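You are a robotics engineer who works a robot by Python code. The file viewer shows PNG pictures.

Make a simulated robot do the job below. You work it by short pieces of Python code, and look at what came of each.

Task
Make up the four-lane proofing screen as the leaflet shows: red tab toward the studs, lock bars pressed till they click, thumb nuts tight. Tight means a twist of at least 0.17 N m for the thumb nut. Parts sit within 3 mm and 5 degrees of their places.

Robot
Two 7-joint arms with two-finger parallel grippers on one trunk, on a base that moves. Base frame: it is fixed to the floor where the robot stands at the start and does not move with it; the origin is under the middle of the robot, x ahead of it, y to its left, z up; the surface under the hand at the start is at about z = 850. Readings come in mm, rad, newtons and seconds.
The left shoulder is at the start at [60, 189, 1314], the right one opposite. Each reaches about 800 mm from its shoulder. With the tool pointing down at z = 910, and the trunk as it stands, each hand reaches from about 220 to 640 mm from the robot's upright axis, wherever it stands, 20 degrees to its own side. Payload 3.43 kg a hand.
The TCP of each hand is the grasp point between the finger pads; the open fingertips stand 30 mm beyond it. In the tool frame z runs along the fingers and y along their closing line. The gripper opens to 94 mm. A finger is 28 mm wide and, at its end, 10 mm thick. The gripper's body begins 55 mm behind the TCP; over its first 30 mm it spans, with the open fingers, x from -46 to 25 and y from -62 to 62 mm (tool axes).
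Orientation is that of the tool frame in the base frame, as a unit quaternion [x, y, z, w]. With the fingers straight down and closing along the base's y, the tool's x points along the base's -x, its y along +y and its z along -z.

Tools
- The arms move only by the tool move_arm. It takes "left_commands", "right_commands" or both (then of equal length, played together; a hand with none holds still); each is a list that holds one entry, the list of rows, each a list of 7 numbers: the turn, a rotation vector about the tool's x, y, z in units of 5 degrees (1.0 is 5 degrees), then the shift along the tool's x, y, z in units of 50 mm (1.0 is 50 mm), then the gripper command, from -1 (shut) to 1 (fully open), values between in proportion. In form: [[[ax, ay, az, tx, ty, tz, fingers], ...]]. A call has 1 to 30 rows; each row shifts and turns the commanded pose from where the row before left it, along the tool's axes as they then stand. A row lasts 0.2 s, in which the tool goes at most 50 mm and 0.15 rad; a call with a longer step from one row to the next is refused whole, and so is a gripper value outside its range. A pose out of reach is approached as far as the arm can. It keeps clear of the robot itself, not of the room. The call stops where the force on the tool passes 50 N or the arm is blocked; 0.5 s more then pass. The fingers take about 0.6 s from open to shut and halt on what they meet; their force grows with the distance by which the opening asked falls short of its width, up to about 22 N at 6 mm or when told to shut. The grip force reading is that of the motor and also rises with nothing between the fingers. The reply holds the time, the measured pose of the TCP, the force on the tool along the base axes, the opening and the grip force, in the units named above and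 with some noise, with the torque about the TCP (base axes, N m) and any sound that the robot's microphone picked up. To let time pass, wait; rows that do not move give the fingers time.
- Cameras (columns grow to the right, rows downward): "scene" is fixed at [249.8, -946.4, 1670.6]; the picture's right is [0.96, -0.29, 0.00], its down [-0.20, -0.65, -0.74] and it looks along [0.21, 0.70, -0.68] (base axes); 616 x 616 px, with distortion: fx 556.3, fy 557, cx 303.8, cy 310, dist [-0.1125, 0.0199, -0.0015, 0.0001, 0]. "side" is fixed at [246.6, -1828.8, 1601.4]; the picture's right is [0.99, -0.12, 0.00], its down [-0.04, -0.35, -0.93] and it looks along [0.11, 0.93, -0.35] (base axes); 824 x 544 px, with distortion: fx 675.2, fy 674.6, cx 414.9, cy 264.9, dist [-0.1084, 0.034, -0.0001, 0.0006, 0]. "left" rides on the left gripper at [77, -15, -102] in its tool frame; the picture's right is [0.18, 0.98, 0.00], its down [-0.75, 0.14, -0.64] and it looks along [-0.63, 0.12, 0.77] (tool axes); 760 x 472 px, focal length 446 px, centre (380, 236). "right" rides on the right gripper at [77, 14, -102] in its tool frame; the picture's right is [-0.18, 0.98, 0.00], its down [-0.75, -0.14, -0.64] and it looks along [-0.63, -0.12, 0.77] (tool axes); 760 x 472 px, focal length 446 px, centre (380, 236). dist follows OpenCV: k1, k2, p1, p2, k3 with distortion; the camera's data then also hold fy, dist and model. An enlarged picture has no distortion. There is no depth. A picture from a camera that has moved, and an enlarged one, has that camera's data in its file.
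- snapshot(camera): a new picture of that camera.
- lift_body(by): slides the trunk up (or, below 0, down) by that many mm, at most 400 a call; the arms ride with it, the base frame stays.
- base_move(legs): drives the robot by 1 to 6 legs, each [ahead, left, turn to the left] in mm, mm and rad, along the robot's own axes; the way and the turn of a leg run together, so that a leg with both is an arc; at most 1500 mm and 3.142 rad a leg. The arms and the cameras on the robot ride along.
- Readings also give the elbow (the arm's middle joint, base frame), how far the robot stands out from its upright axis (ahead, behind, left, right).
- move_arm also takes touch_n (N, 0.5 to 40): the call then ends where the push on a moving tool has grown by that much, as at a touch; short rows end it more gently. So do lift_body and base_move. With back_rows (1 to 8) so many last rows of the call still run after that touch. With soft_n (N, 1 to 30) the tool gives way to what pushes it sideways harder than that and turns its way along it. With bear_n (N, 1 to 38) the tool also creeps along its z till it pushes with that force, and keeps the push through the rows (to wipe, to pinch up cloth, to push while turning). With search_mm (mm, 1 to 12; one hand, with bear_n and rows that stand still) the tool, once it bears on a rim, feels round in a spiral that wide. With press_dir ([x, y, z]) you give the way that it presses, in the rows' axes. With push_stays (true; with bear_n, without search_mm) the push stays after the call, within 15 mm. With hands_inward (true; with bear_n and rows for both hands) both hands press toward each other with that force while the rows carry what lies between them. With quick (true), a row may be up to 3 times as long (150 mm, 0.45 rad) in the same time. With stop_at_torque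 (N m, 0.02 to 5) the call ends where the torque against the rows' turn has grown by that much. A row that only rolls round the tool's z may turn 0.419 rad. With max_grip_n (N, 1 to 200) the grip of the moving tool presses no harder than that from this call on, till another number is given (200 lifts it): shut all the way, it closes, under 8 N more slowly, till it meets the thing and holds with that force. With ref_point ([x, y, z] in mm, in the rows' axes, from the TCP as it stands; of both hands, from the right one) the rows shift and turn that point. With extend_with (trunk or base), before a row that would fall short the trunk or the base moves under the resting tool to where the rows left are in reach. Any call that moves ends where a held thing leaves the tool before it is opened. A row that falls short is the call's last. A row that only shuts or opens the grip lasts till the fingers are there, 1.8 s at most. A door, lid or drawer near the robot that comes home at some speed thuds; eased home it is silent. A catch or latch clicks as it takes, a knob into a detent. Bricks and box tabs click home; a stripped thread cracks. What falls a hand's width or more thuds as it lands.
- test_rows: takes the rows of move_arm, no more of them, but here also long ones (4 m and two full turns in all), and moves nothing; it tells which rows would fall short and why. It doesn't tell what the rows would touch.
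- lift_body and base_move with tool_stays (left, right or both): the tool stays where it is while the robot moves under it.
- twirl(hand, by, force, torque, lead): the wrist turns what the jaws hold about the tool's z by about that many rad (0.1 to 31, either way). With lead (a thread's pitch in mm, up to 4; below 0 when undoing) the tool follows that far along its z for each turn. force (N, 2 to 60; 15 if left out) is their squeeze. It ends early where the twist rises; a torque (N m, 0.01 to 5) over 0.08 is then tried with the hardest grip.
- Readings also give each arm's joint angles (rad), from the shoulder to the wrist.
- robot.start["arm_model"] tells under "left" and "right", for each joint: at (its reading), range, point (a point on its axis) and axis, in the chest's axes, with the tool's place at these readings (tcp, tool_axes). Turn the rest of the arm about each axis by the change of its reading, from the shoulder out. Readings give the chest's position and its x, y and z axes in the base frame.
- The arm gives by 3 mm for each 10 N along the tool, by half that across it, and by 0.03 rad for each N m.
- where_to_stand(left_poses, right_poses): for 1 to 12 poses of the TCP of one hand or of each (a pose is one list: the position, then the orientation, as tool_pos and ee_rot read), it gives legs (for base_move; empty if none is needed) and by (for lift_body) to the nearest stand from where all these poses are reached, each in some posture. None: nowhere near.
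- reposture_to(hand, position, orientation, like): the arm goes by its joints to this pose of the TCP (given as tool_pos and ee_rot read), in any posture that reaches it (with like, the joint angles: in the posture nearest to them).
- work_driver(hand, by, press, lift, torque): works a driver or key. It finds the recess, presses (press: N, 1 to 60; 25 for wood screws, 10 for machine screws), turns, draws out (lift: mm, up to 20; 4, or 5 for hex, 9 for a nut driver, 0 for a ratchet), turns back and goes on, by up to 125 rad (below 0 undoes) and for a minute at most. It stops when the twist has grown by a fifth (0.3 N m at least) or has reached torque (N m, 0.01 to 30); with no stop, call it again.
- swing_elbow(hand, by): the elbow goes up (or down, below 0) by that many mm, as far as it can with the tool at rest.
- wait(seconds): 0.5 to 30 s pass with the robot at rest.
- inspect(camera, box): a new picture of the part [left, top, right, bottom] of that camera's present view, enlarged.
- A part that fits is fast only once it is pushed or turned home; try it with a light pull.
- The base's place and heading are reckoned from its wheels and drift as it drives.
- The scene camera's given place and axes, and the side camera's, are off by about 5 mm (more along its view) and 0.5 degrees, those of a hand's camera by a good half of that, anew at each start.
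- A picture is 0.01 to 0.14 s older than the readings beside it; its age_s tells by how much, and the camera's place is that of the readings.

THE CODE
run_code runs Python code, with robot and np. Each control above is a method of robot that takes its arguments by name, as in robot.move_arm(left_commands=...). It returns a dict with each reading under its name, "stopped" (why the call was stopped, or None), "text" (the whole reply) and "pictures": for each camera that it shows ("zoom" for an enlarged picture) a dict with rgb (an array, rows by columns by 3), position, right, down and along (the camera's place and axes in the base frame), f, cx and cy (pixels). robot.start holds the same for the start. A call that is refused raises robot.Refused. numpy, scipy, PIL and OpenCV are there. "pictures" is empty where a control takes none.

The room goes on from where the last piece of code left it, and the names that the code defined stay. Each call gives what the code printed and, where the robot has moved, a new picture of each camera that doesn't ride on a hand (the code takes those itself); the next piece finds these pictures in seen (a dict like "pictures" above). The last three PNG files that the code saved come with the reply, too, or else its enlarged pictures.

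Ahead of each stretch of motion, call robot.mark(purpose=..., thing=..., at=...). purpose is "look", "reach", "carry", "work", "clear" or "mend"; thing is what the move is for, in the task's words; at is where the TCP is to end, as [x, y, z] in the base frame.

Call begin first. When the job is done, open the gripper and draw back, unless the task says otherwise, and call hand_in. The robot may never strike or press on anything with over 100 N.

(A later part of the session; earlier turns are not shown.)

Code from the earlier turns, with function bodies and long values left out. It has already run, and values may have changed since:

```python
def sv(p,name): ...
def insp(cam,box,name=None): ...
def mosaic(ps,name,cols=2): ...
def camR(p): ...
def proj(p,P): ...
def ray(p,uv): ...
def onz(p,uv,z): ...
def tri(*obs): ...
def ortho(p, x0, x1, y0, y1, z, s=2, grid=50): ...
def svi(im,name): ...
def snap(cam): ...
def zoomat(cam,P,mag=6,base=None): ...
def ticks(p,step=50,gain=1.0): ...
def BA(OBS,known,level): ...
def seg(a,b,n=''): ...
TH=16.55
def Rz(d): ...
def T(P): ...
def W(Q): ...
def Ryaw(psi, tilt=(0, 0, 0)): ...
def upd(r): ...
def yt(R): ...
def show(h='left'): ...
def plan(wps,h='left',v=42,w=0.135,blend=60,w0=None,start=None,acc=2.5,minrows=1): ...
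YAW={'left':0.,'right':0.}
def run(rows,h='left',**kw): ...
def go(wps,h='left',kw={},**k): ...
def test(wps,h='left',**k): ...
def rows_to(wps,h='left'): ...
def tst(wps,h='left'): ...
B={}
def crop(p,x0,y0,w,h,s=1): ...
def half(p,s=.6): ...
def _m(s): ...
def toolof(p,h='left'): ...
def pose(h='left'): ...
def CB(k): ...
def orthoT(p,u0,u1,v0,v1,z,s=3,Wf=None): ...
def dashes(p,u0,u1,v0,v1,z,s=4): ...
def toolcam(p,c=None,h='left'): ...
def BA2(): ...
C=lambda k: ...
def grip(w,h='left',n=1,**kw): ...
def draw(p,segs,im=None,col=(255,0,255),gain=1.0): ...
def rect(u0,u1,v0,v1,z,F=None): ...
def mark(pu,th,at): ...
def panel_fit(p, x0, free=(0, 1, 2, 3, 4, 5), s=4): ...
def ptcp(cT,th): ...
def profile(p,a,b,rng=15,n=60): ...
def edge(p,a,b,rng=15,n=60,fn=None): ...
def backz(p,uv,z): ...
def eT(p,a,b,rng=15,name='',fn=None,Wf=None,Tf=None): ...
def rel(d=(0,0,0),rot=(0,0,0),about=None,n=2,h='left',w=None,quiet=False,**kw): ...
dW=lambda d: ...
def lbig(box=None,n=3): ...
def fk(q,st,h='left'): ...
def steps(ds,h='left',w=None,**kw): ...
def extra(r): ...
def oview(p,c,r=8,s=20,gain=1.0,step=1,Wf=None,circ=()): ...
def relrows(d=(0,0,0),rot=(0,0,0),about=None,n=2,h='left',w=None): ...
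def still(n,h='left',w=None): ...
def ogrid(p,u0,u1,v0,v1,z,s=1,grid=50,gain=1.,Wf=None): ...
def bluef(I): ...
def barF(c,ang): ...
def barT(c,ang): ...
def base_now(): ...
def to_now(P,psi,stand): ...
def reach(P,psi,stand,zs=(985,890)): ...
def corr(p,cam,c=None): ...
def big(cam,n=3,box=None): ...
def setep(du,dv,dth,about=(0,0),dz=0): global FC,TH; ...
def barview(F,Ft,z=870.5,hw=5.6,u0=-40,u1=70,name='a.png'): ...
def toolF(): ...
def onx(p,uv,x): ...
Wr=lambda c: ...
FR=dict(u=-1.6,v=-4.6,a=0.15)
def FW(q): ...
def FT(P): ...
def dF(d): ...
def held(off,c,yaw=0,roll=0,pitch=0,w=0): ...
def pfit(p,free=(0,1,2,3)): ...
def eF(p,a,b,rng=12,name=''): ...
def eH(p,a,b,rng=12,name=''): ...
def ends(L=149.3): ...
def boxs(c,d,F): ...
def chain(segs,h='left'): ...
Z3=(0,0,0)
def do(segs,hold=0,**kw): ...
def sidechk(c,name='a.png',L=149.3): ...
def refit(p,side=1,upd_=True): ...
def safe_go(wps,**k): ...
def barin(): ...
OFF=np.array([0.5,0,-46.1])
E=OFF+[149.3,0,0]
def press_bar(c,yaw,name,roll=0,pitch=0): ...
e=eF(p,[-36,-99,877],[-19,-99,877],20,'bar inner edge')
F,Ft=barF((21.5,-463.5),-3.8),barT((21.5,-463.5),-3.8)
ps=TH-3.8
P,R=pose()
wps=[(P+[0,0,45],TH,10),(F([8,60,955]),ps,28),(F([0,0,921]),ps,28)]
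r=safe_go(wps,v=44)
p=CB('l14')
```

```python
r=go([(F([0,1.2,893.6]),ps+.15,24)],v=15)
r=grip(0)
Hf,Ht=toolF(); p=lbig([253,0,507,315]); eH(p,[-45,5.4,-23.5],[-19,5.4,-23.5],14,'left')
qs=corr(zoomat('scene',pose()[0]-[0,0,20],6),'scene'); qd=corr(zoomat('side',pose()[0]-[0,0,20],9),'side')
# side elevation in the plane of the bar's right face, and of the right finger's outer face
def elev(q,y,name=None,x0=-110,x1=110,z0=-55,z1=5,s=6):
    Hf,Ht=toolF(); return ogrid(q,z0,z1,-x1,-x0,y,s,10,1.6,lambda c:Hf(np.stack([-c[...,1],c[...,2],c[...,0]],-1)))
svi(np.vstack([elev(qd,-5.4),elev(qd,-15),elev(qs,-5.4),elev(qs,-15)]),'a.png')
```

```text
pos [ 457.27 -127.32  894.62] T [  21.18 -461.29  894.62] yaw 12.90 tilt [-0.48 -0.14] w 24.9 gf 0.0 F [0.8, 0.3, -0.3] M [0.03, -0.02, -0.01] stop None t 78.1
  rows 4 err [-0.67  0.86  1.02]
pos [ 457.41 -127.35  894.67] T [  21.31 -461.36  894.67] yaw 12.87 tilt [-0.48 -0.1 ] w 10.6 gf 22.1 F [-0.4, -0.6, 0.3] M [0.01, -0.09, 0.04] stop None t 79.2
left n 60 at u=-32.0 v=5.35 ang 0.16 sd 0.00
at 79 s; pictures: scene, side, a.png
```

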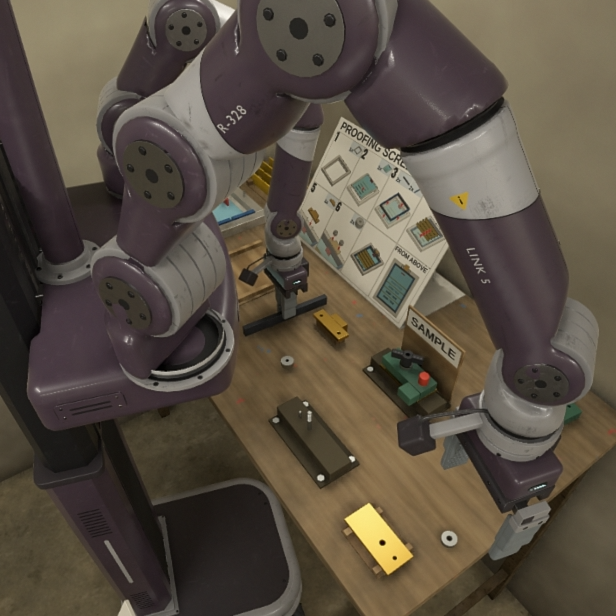

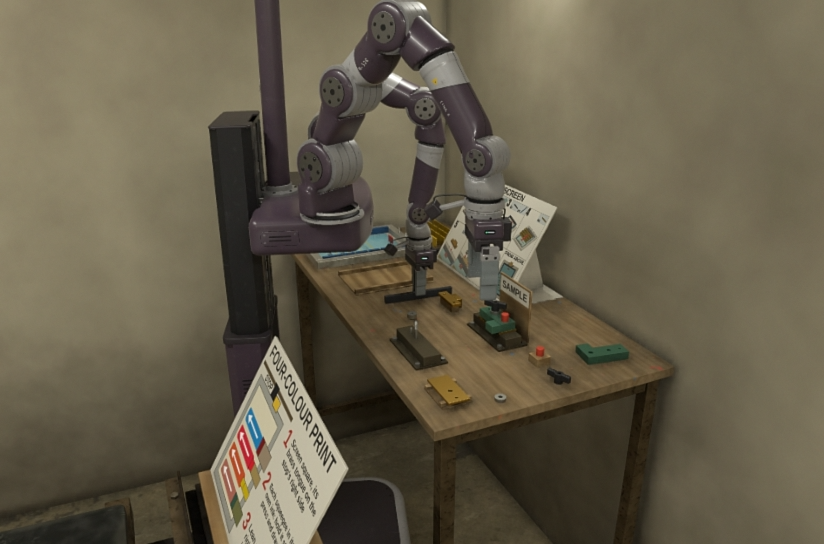

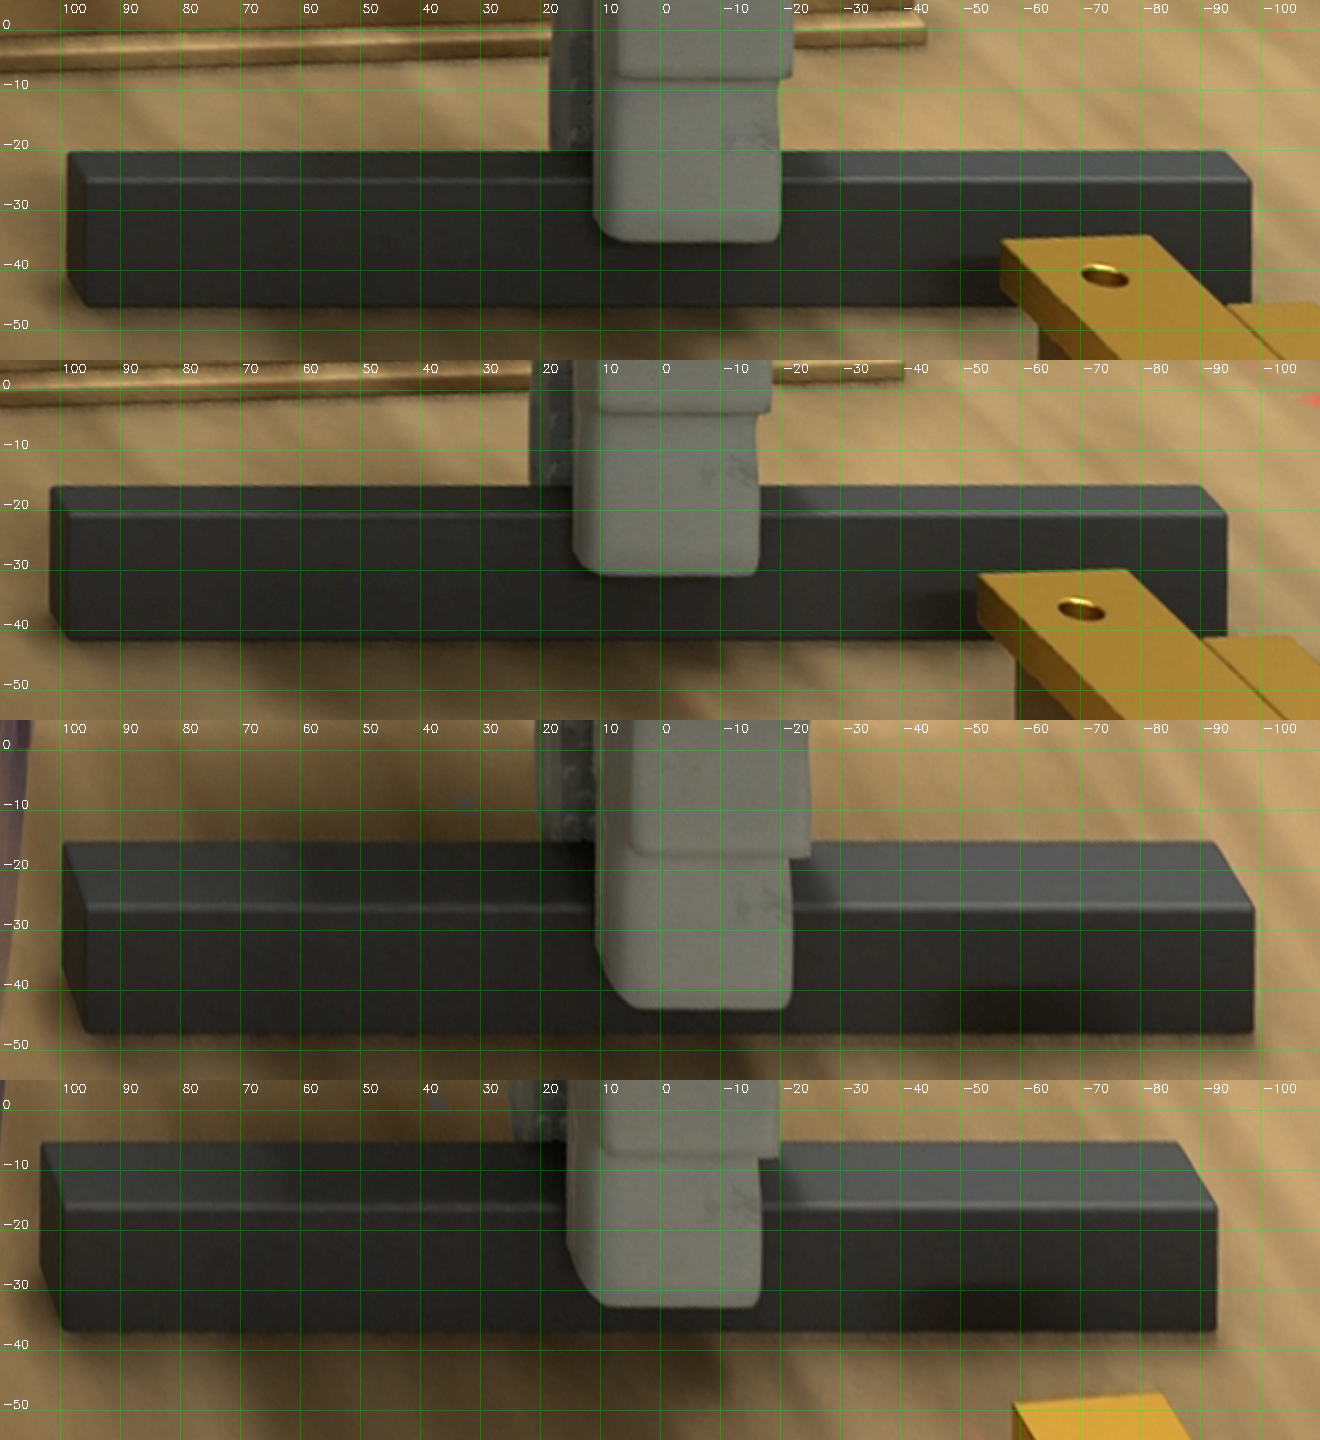

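```python
OFF=np.array([-1.1,0,-45.2]); P,R=pose()
mark('carry','black lock bar',held(OFF,[-145,0,858],90)[0])
wps=[(P+[0,0,55],ps,0),(W([-10,-230,958]),55,0),held(OFF,[-138,-8,910],90),held(OFF,[-141,-1.5,883],90)]
r=safe_go(wps,v=44)
B['l15']=big('left'); p=CB('l15'); svi(ticks(half(p,.5)),'a.png'); x=pfit(p)
eF(p,[-174.3,-35,873],[-174.3,30,873],30,'near outer')
eH(p,[-45,5.4,-23.4],[-19,5.4,-23.4],14,'left')
eF(p,[-110,99.3,854],[-92,99.3,854],14,'blue foot')
ends(97.2)
Hf,Ht=toolF(); svi(draw(half(p,.5),boxs(OFF,[97.2,5.4,22],Hf)+rect(-150.3,150.3,-111,111,873,FW)+boxs([0,104.9,854],[149.3,5.6,22],FW),gain=1.3),'a.png')
```

```text
pos [172.58 266.46 926.65] T [-139.54   -2.73  926.65] yaw 106.62 tilt [0.02 0.21] w 10.6 gf 21.9 F [-0.3, 1.1, -0.6] M [0.04, 0.0, -0.02] stop None t 83.5
  rows 16 err [ 1.01 -0.05 -1.55]
panel [ -1.27  -1.16 853.07] ang 0.07 [0. 0.] (14, 0.21923429962686214)
near outer n 48 at v=-9.0 u=-175.04 ang 0.07 sd 0.01
left n 60 at u=-32.0 v=5.28 ang -0.08 sd 0.01
blue foot n 60 at u=-101.1 v=97.36 ang 0.08 sd 0.02
held ends [-140.28  -98.98  881.32] [-140.2    -1.78  881.45] [-140.12   95.42  881.58] tip z 896.7
at 84 s; pictures: scene, side, a.png
```

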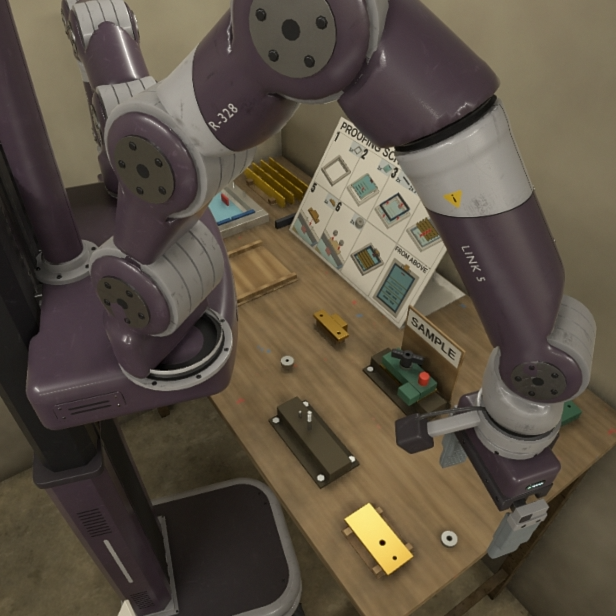

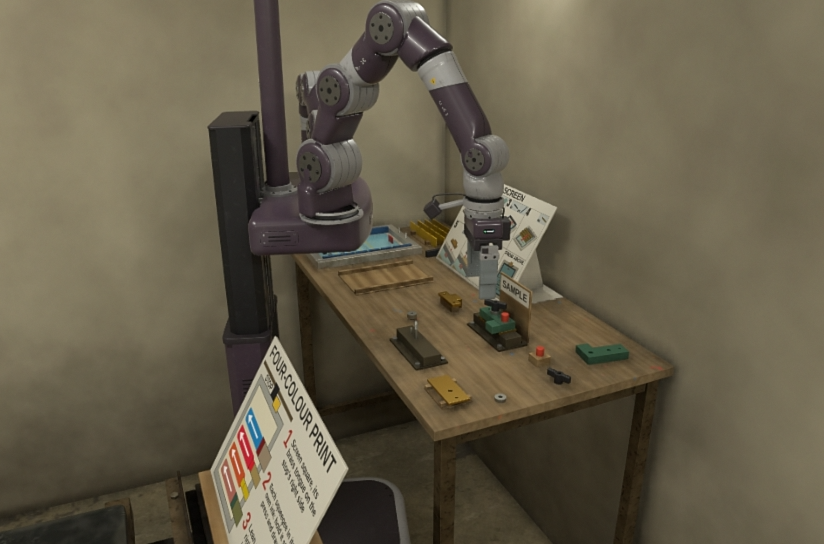

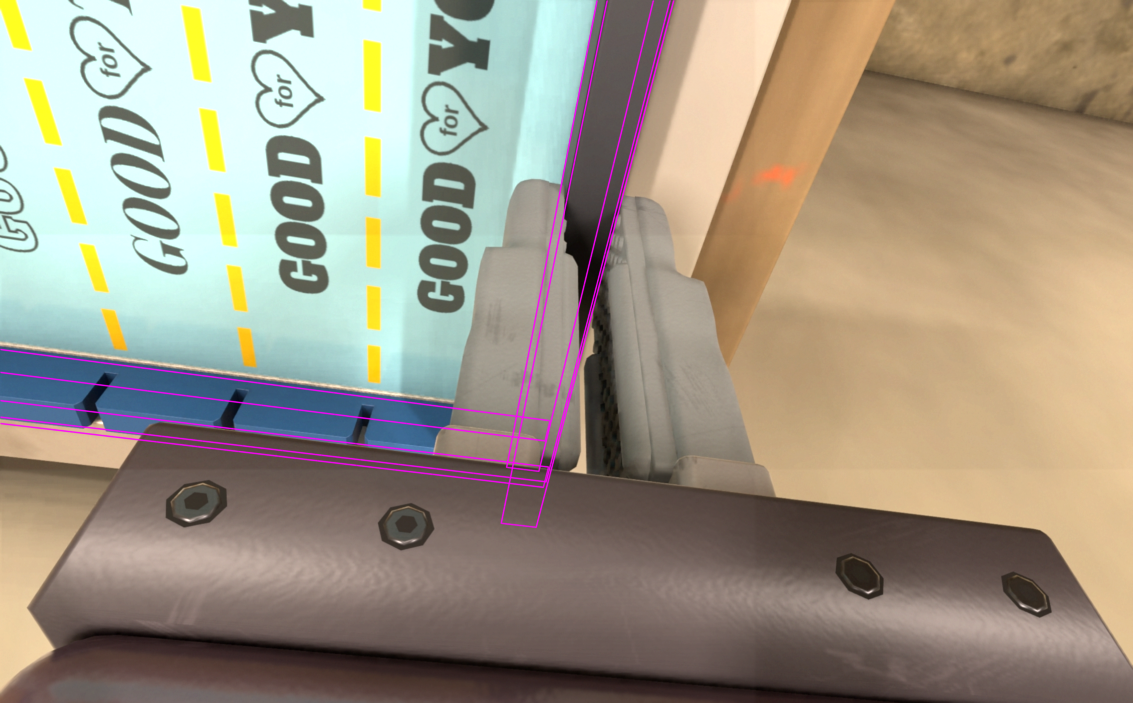

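```python
FR.update(u=-0.4,v=-2.9,a=0.19)
r=do([([-1.5,0.4,-9],Z3,OFF,3),([-3.3,0,-8],Z3,OFF,3),([0,0,-4.8],Z3,OFF,2)],touch_n=4); ends(97.2)
p=lbig([0,0,507,315]); x=pfit(p); eF(p,[-174.3,-35,873],[-174.3,-10,873],30,'near outer')
sv(half(p,.6),'a.png')
```

```text
pos [168.3  265.8  908.07] T [-143.84   -2.15  908.07] yaw 106.57 tilt [0.13 0.17] w 10.6 gf 21.7 F [-0.4, 0.2, -0.8] M [-0.01, -0.03, 0.0] stop None t 85.5
held ends [-143.82  -96.94  862.57] [-143.54    0.26  862.87] [-143.26   97.46  863.17] tip z 878.1
panel [ -0.28   0.11 854.43] ang -0.11 [0. 0.] (13, 0.24629886788250133)
near outer n 29 at v=-15.9 u=-174.25 ang -0.04 sd 0.00
at 86 s; pictures: scene, side, a.png
```

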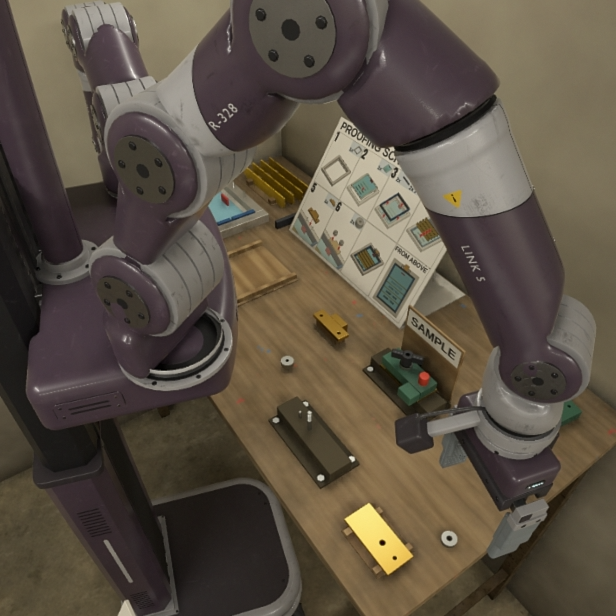

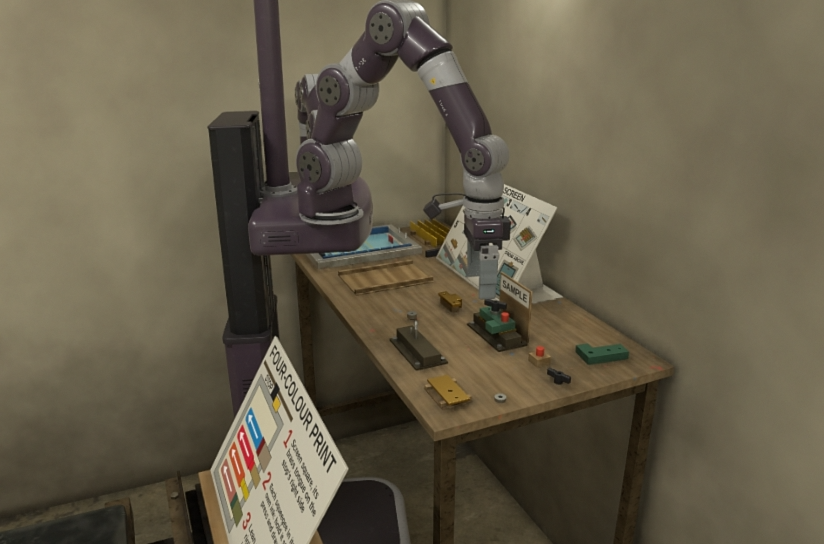

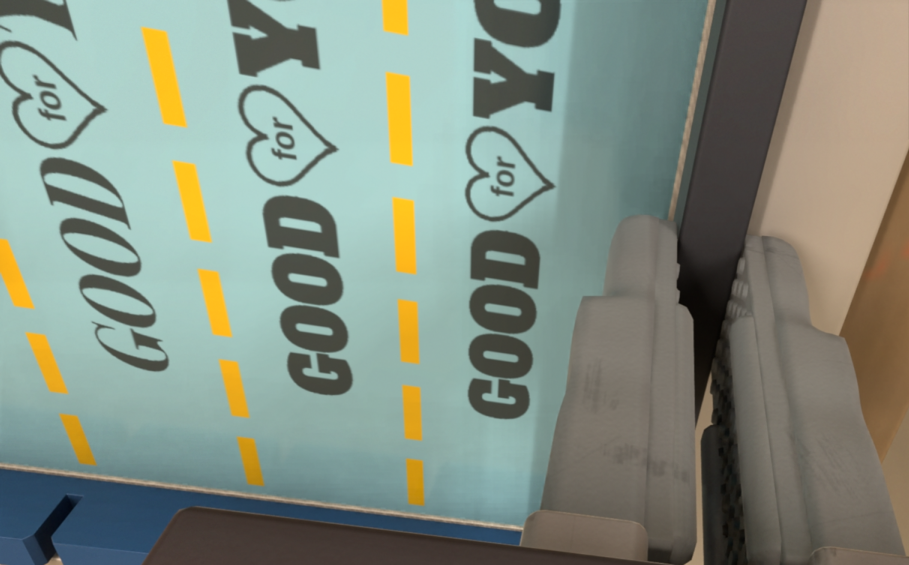

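```python
r=run(chain([([-0.8,0,-3],Z3,OFF,2)])+still(1,w=17)); show(); extra(r)
p=lbig([253,0,507,315]); svi(ogrid(p,-180,-125,-55,15,876,8,5,1.2,FW),'a.png')
e1=eF(p,[-150,-45,877.5],[-150,-20,877.5],24,'bar outer edge'); e2=eF(p,[-174.3,-45,873],[-174.3,-20,873],24,'near outer')
gap=FT(backz(p,e1,877.5))[:,0].mean()-FT(backz(p,e2,873))[:,0].mean()-23.7; print('gap',gap)
if abs(gap)<2: r=press_bar((-143,0),90,'black lock bar')
p=lbig([0,0,507,315]); x=pfit(p); svi(ogrid(p,-180,-125,-55,15,876,8,5,1.2,FW),'b.png')
```

```text
pos [165.8  265.08 904.36] T [-146.44   -2.12  904.36] yaw 106.67 tilt [0.05 0.17] w 17.4 gf 0.0 F [0.0, 0.4, -0.1] M [0.02, 0.03, 0.03] stop None t 86.5
bar outer edge n 60 at v=-32.4 u=-150.95 ang 0.06 sd 0.03
near outer n 21 at v=-24.1 u=-175.14 ang -0.00 sd 0.00
gap 0.4852935720287128
pos [170.08 265.66 915.09] T [-142.17   -2.79  915.09] yaw 106.74 tilt [0.   0.29] w 0.0 gf 16.4 F [-0.1, 0.3, 0.4] M [0.01, -0.01, -0.01] stop None t 87.5
pos [170.59 267.57 907.98] T [-141.14   -1.1   907.98] yaw 106.61 tilt [ 0.24 -0.18] w 0.0 gf 16.9 F [-0.1, 0.6, 3.2] M [0.0, -0.01, 0.01] stop stopped in row 9 (left hand): the force on the tool changed by as much as was asked; the commanded pose now lies on the row's line, as far along as the tool got t 89.8
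  moved [ 0.51  1.91 -7.11]
  >> heard: snap
  >> stopped in row 9 (left hand): the force on the tool changed by as much as was asked; the commanded pose now lies on the row's line, as far along as the tool got
panel [  0.59   1.37 854.65] ang -0.08 [0. 0.] (13, 0.34960173230334135)
at 90 s; pictures: scene, side, a.png, b.png
```

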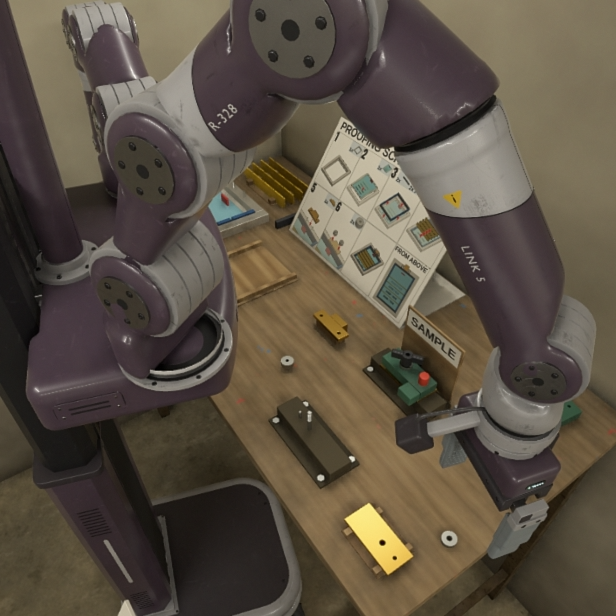

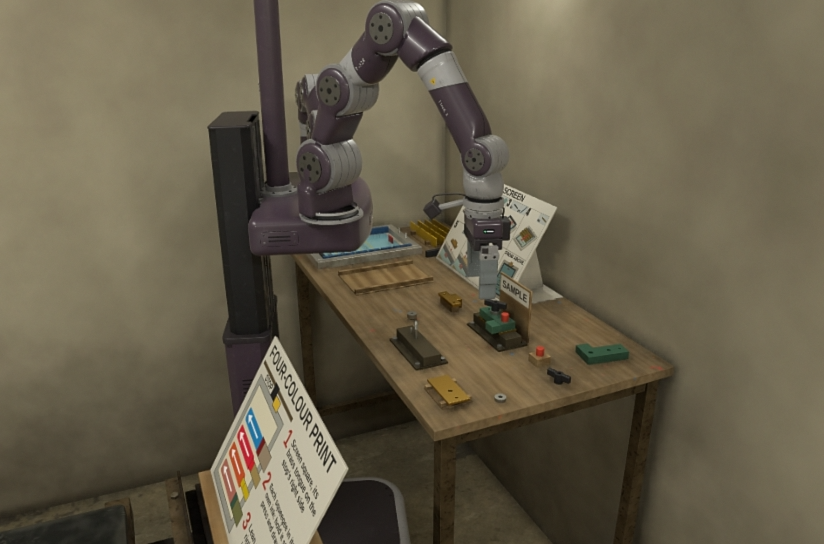

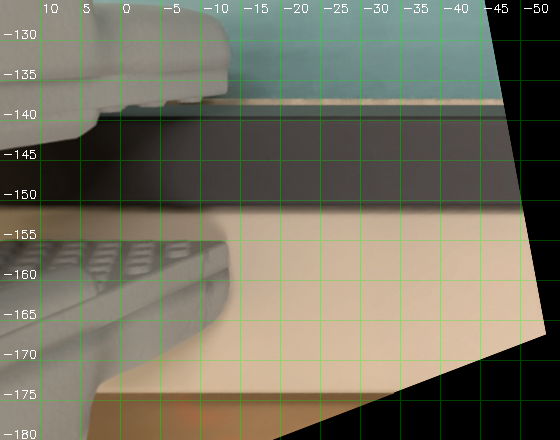

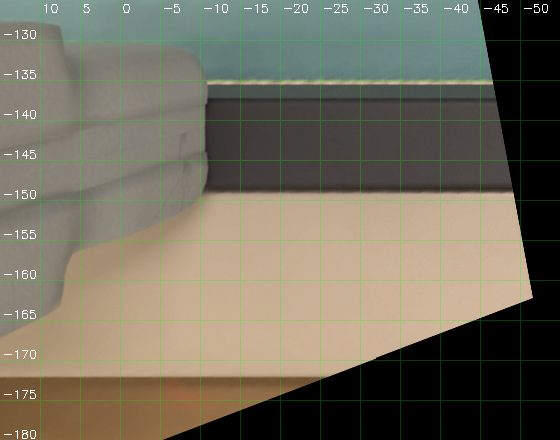

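```python
h=corr(half(B['l8']),'left')
print('leaflet BL',T(tri((C('s5'),(51,340)),(C('d5'),(73,373)),(h,(265,272)))[0]),'TL',T(tri((C('s5'),(189,39)),(C('d5'),(248,37)))[0]),'foot',T(onz(h,(272,274),850)),T(onz(h,(353,520),850)))
print('bar top corners',T(onz(h,(299,245),871.5)),T(onz(h,(329,246),871.5)),T(onz(h,(377,490),871.5)))
F,Ft=barF((271.3,-174.7),0.1),barT((271.3,-174.7),0.1); ps=TH+.1
mark('reach','black lock bar',F([-62,0,894]))
P,R=pose()
wps=[(P+[0,0,45],YAW['left'],10),(F([-100,30,965]),ps,20),(F([-64,1,935]),ps,20)]
r=safe_go(wps,v=44)
B['l16']=big('left'); p=CB('l16'); svi(ticks(half(p,.5)),'b.png')
eT(p,[-92,5.4,871.5],[-50,5.4,871.5],24,'left edge',Wf=F,Tf=Ft);eT(p,[-97,-4,871.5],[-97,4,871.5],20,'end',Wf=F,Tf=Ft); print(Ft(pose()[0]))
svi(ogrid(p,-110,20,-50,25,871.5,6,10,1.5,F),'a.png')
```

```text
leaflet BL [ 194.74 -204.36  854.95] TL [ 344.89 -203.85 1114.36] foot [ 197.96 -204.58  850.  ] [ 332.95 -205.46  850.  ]
bar top corners [ 173.75 -179.87  871.5 ] [ 173.75 -169.85  871.5 ] [ 289.73 -178.33  871.5 ]
pos [554.4  200.61 934.52] T [ 207.69 -174.62  934.52] yaw 16.74 tilt [-0.28 -0.08] w 20.0 gf 0.1 F [0.1, 0.5, -0.3] M [0.0, -0.01, 0.01] stop None t 94.1
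  rows 16 err [ 0.61 -0.66 -0.48]
left edge n 60 at u=-70.9 v=7.46 ang 0.77 sd 0.02
end n 49 at v=0.1 u=-97.15 ang 3.25 sd 0.06
[-63.61   0.19 934.52]
at 94 s; pictures: scene, side, b.png, a.png
```

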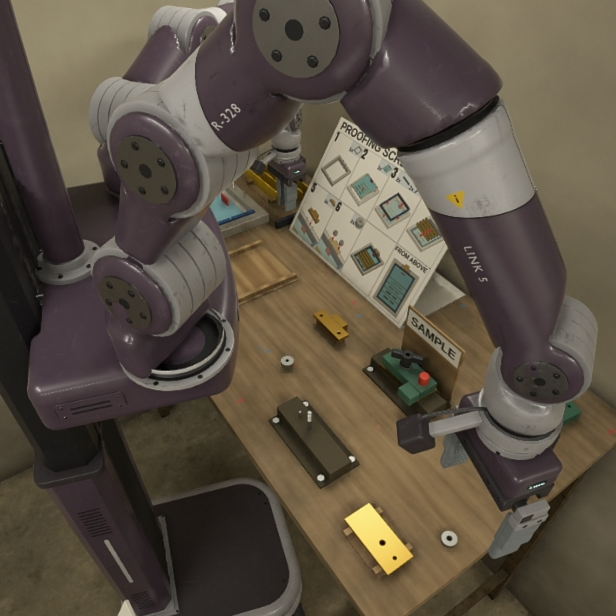

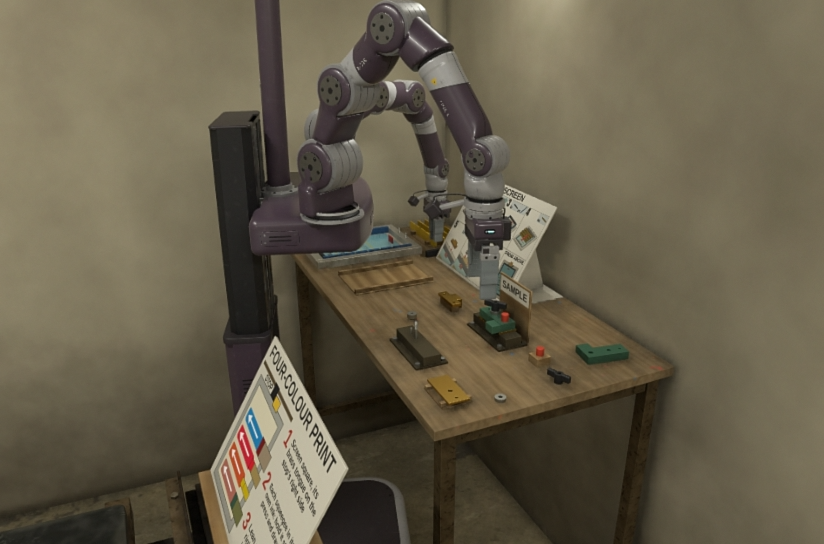

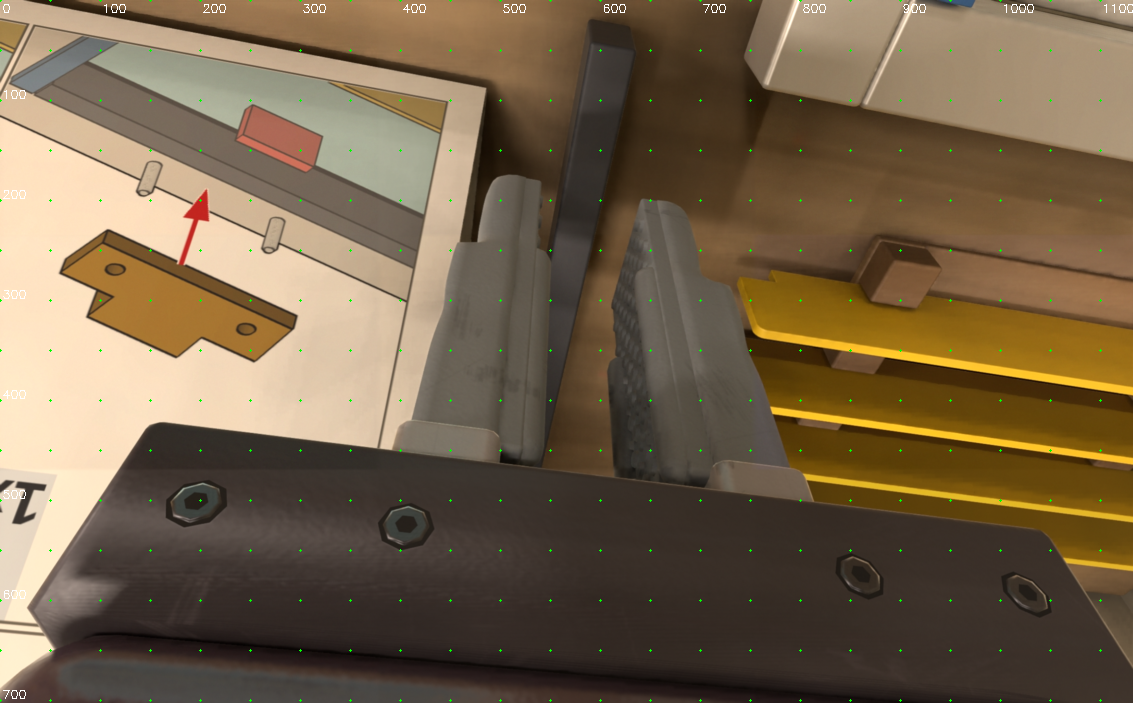

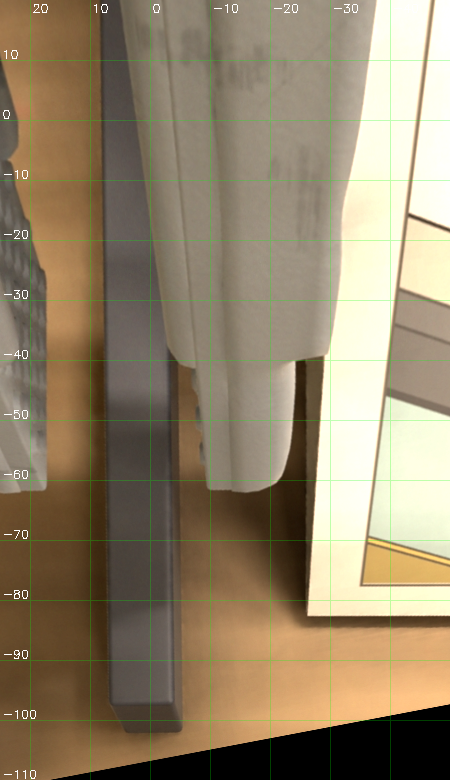

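```python
r=go([(F([-62,2.2,915]),ps+.7,20),(F([-62,2.2,893.2]),ps+.7,20)],v=15,kw=dict(touch_n=4))
p=lbig([253,0,507,315]); e=eT(p,[-92,7.4,871.5],[-80,7.4,871.5],24,'left edge',Wf=F,Tf=Ft); print(Ft(pose()[0]))
if not r['stopped']: r=grip(0)
Hf,Ht=toolF(); p=lbig([253,0,507,315]); eH(p,[-32,5.4,-22.5],[-19,5.4,-22.5],14,'left');eH(p,[-32,-5.4,-22.5],[-19,-5.4,-22.5],5,'right');eH(p,[-35,-4,-22.5],[-35,4,-22.5],20,'end')
svi(ogrid(p,-55,0,-15,15,-22.5,14,5,2,Hf),'b.png')
qs=corr(zoomat('scene',pose()[0]-[0,0,20],9),'scene'); qd=corr(zoomat('side',pose()[0]-[0,0,20],12),'side')
svi(np.vstack([np.hstack([elev(q,y,x0=-50,x1=50) for y in(-5.4,-15)]) for q in(qd,qs)]),'a.png')
```

```text
pos [554.13 202.48 892.63] T [ 207.97 -172.75  892.63] yaw 17.19 tilt [ 0.13 -0.03] w 20.0 gf 0.1 F [0.4, 0.1, -0.3] M [0.03, 0.02, -0.03] stop None t 96.4
  rows 6 err [-1.23 -0.51 -0.57]
left edge n 60 at u=-85.9 v=8.98 ang 0.67 sd 0.00
[-63.32   2.06 892.63]
pos [555.29 202.03 891.31] T [ 208.96 -173.51  891.31] yaw 17.08 tilt [ 0.12 -0.03] w 10.3 gf 22.1 F [-0.7, -1.1, 0.2] M [0.03, -0.01, -0.01] stop None t 96.9
left n 60 at u=-25.4 v=6.00 ang -0.42 sd 0.01
right n 60 at u=-25.5 v=-5.33 ang -0.33 sd 0.00
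end n 60 at v=0.0 u=-34.36 ang -0.64 sd 0.03
at 97 s; pictures: scene, side, b.png, a.png
```

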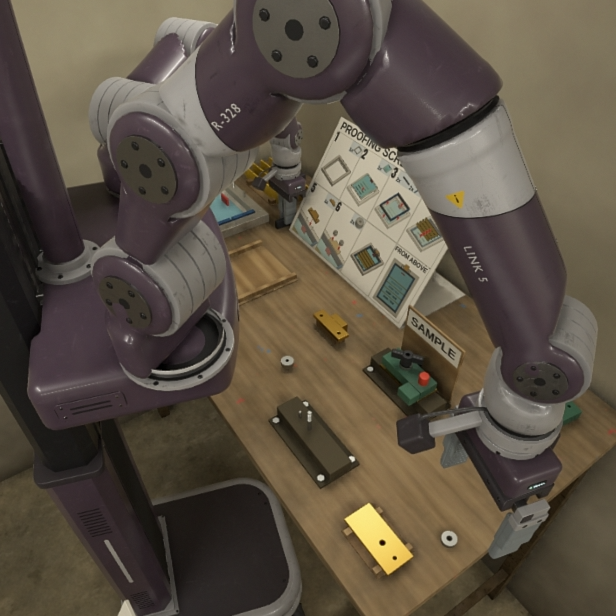

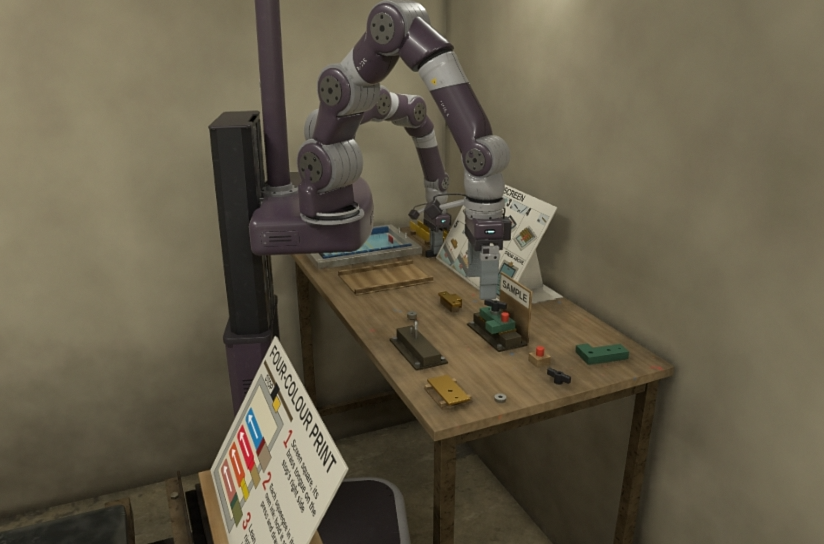

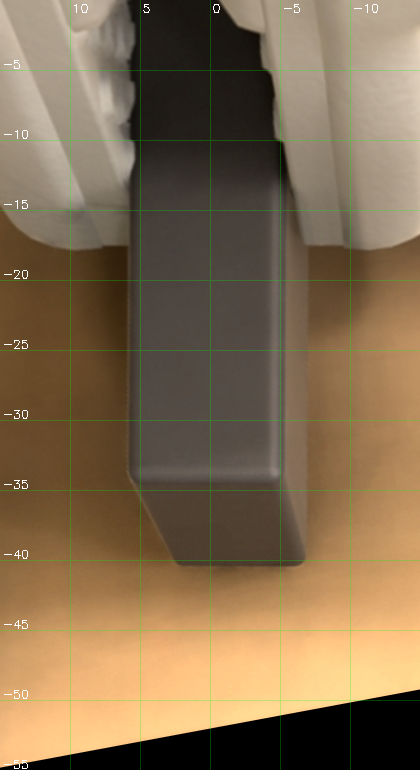

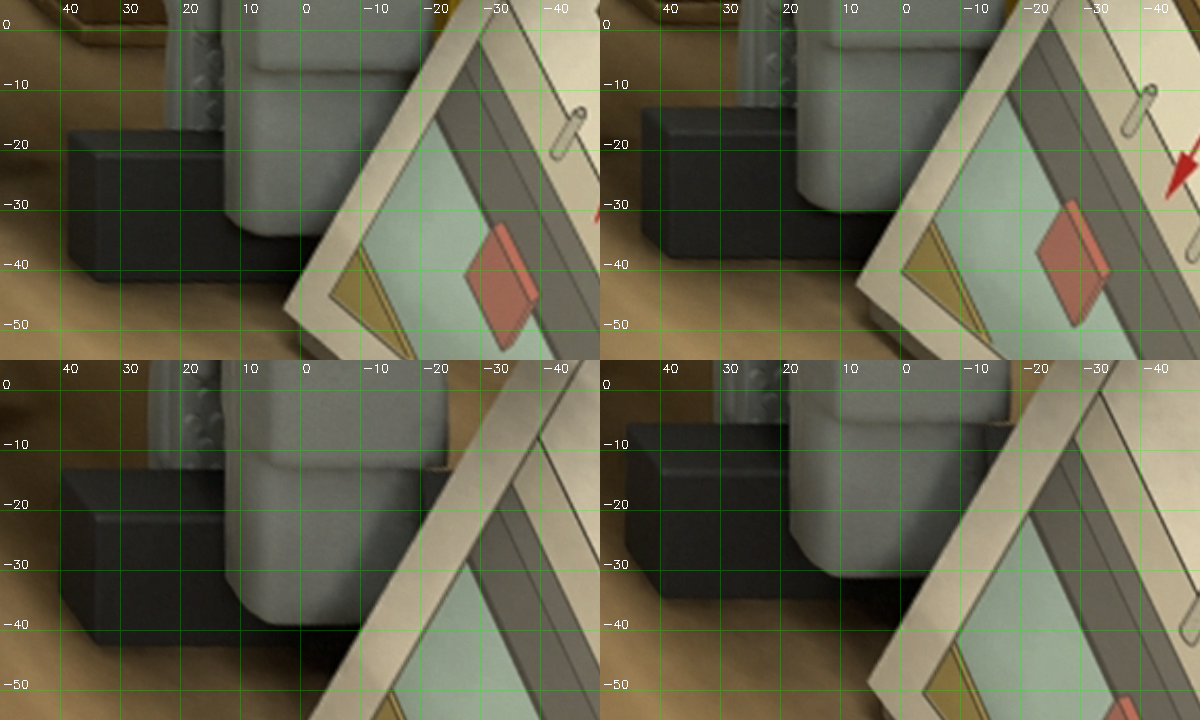

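```python
OFF=np.array([62.1,-0.2,-42.2]); P,R=pose()
mark('carry','black lock bar',held(OFF,[145,0,860],90)[0])
wps=[(P+dW([-6,4,68]),ps+1,0),held(OFF,[141,-3,918],90.3),held(OFF,[141,0,885],90.3)]
r=safe_go(wps,v=36,blend=22)
B['l17']=big('left'); p=CB('l17'); x=pfit(p)
eF(p,[174.3,-100,873],[174.3,-60,873],30,'far outer'); eF(p,[150.3,-100,873],[150.3,-70,873],14,'far inner')
eH(p,[-32,5.4,-20.3],[-20,5.4,-20.3],14,'left');eH(p,[-32,-5.4,-20.3],[-20,-5.4,-20.3],5,'right');eH(p,[-35,-4,-20.3],[-35,4,-20.3],12,'end')
eF(p,[95,-99.3,876],[125,-99.3,876],20,'blue inner top')
ends(97.2)
Hf,Ht=toolF(); sv(half(p,.5),'a.png')
def sidechk2(c,L,H=22,hw=5.4,name='b.png',mag=10):
    Hf,Ht=toolF(); ims=[]
    for cam,m in(('side',mag),('scene',mag*.8)):
        q=corr(zoomat(cam,FW(c),m),cam); ims.append(draw(q,boxs(OFF,[L,hw,H],Hf),gain=1.4))
    mosaic(ims,name)
sidechk2([140,0,885],97.2)
```

```text
pos [458.28 285.78 927.77] T [139.82 -65.6  927.77] yaw 107.30 tilt [0.1  0.08] w 10.3 gf 22.3 F [-0.5, -0.5, -0.1] M [-0.03, 0.0, -0.01] stop None t 100.8
  rows 17 err [-0.76 -1.34  0.57]
panel [ -0.56   0.94 853.56] ang -0.02 [0. 0.] (18, 0.13869024827789644)
far outer n 60 at v=-79.9 u=174.89 ang -0.14 sd 0.02
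far inner n 60 at v=-85.0 u=149.95 ang -0.23 sd 0.02
left n 60 at u=-26.0 v=5.36 ang -0.17 sd 0.01
right n 60 at u=-26.0 v=-5.57 ang -0.15 sd 0.00
end n 60 at v=0.0 u=-34.17 ang -0.08 sd 0.01
blue inner top n 54 at u=110.8 v=-98.16 ang -0.30 sd 0.06
held ends [140.52 -98.17 885.5 ] [139.57  -0.98 885.7 ] [138.62  96.22 885.91] tip z 897.8
at 101 s; pictures: scene, side, a.png, b.png
```

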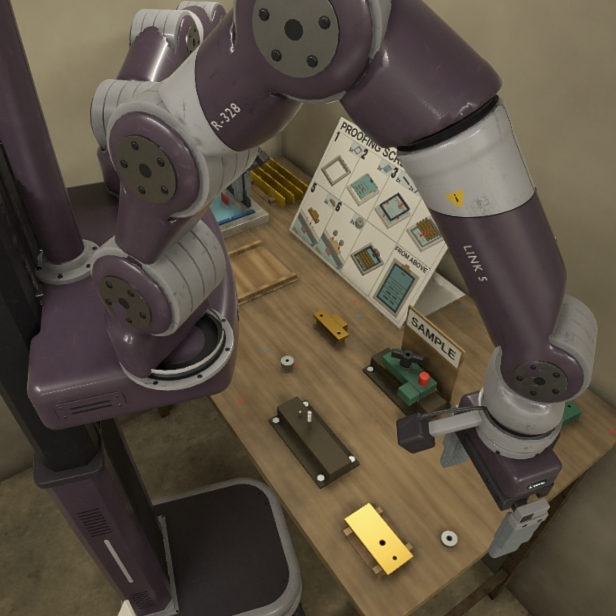

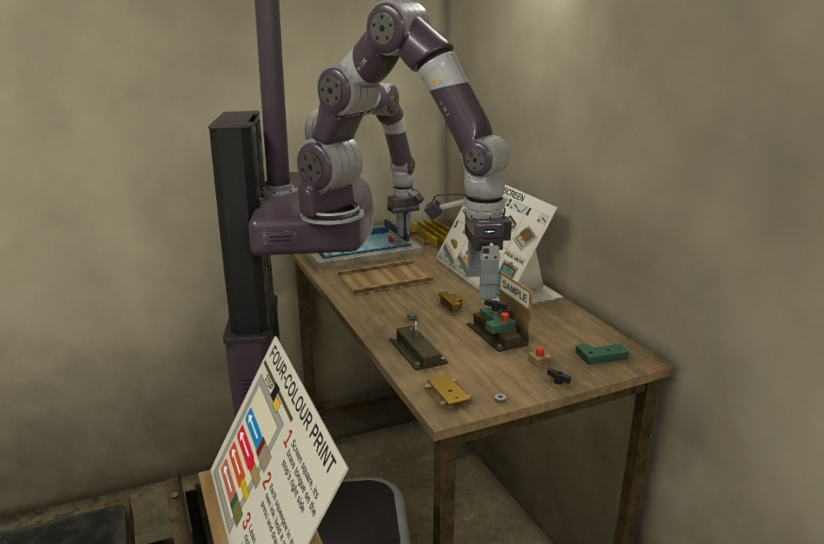

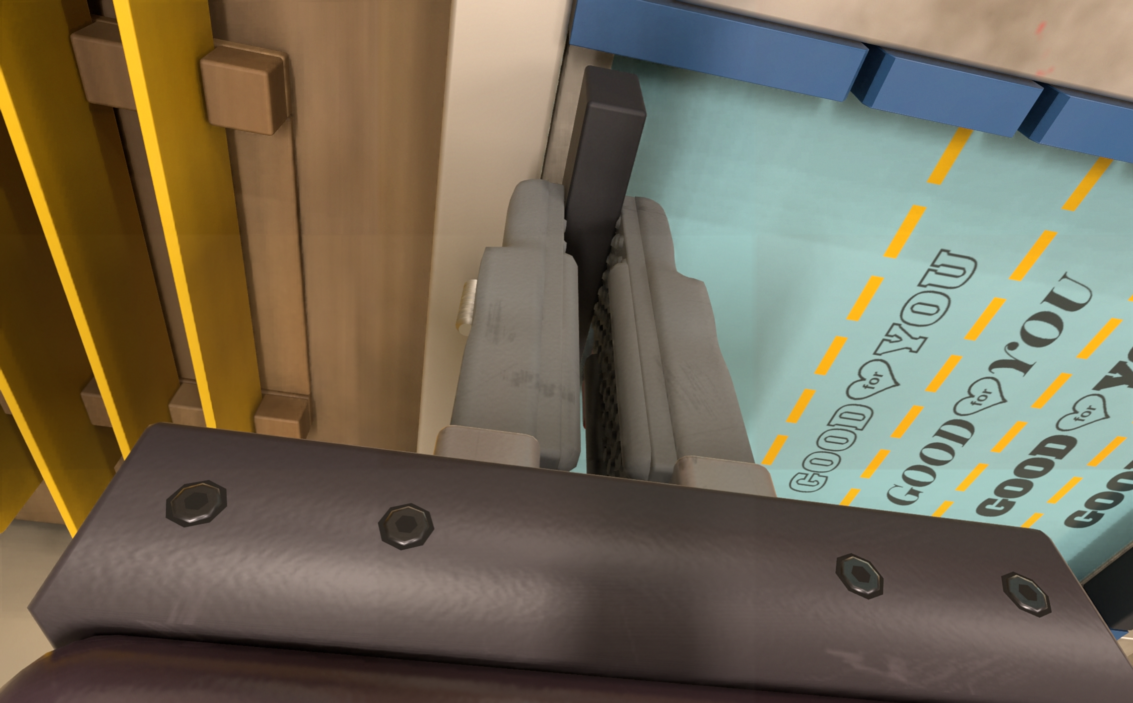

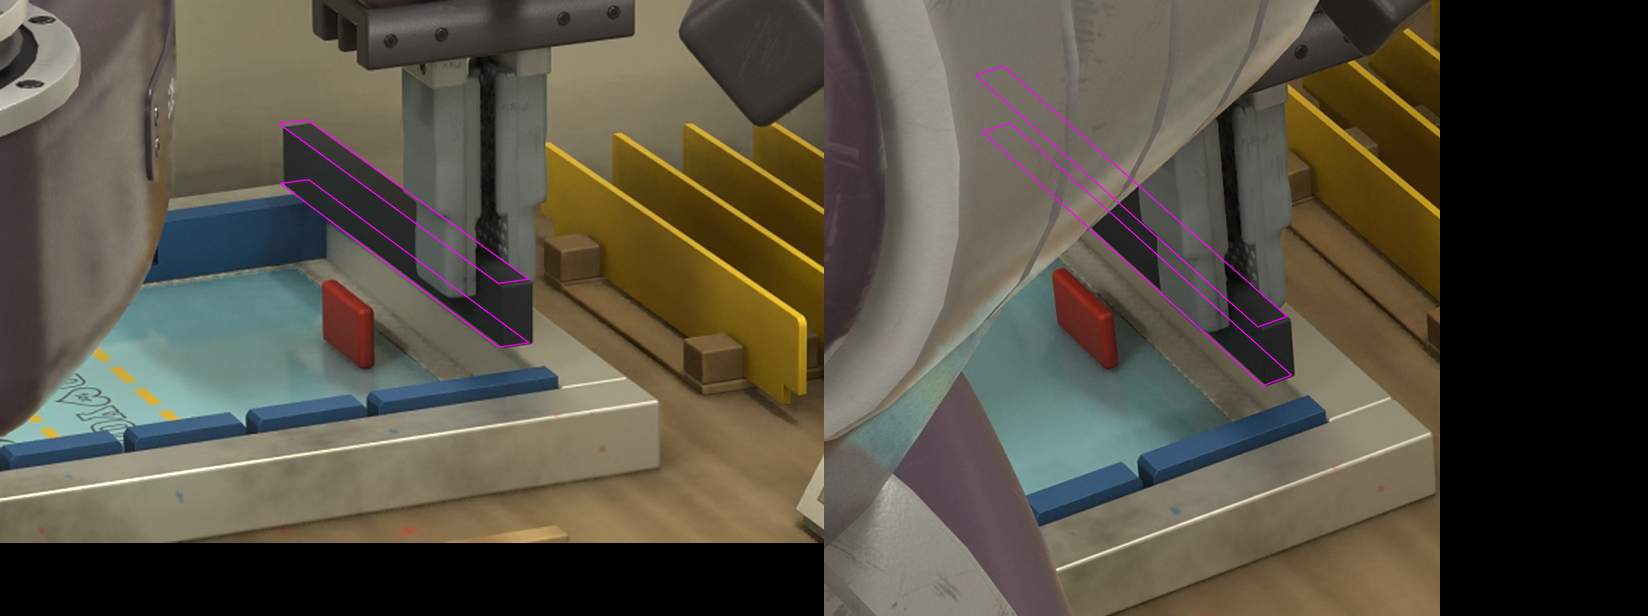

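```python
FR.update(u=-0.5,v=-1.9,a=0.1); OFF=np.array([62.5,-0.3,-42.2])
r=do([([1.5,1.4,-4],(0,0,-.45),OFF,2),([0,0,-8],Z3,OFF,2),([2.9,0,-6],Z3,OFF,2),([0,0,-3.5],Z3,OFF,2)],touch_n=4); ends(97.2)
p=lbig([0,0,760,315]); x=pfit(p); eF(p,[174.3,-100,873],[174.3,-80,873],30,'far outer');eF(p,[95,-99.3,876],[125,-99.3,876],20,'blue inner top')
svi(ogrid(p,120,180,-115,-50,876,8,5,1.3,FW),'a.png')
```

```text
pos [460.31 290.07 908.93] T [142.99 -62.07 908.93] yaw 107.07 tilt [0.75 0.33] w 10.3 gf 21.9 F [-0.8, 0.4, 2.7] M [0.4, 0.18, 0.13] stop None t 102.7
held ends [143.87 -94.51 866.24] [143.15   2.67 867.61] [142.43  99.86 868.99] tip z 878.9
panel [ -1.11   1.31 853.94] ang 0.11 [0. 0.] (9, 0.1525142375107862)
far outer n 60 at v=-90.0 u=174.46 ang 0.04 sd 0.01
blue inner top n 60 at u=109.6 v=-97.51 ang -0.08 sd 0.00
at 103 s; pictures: scene, side, a.png
```

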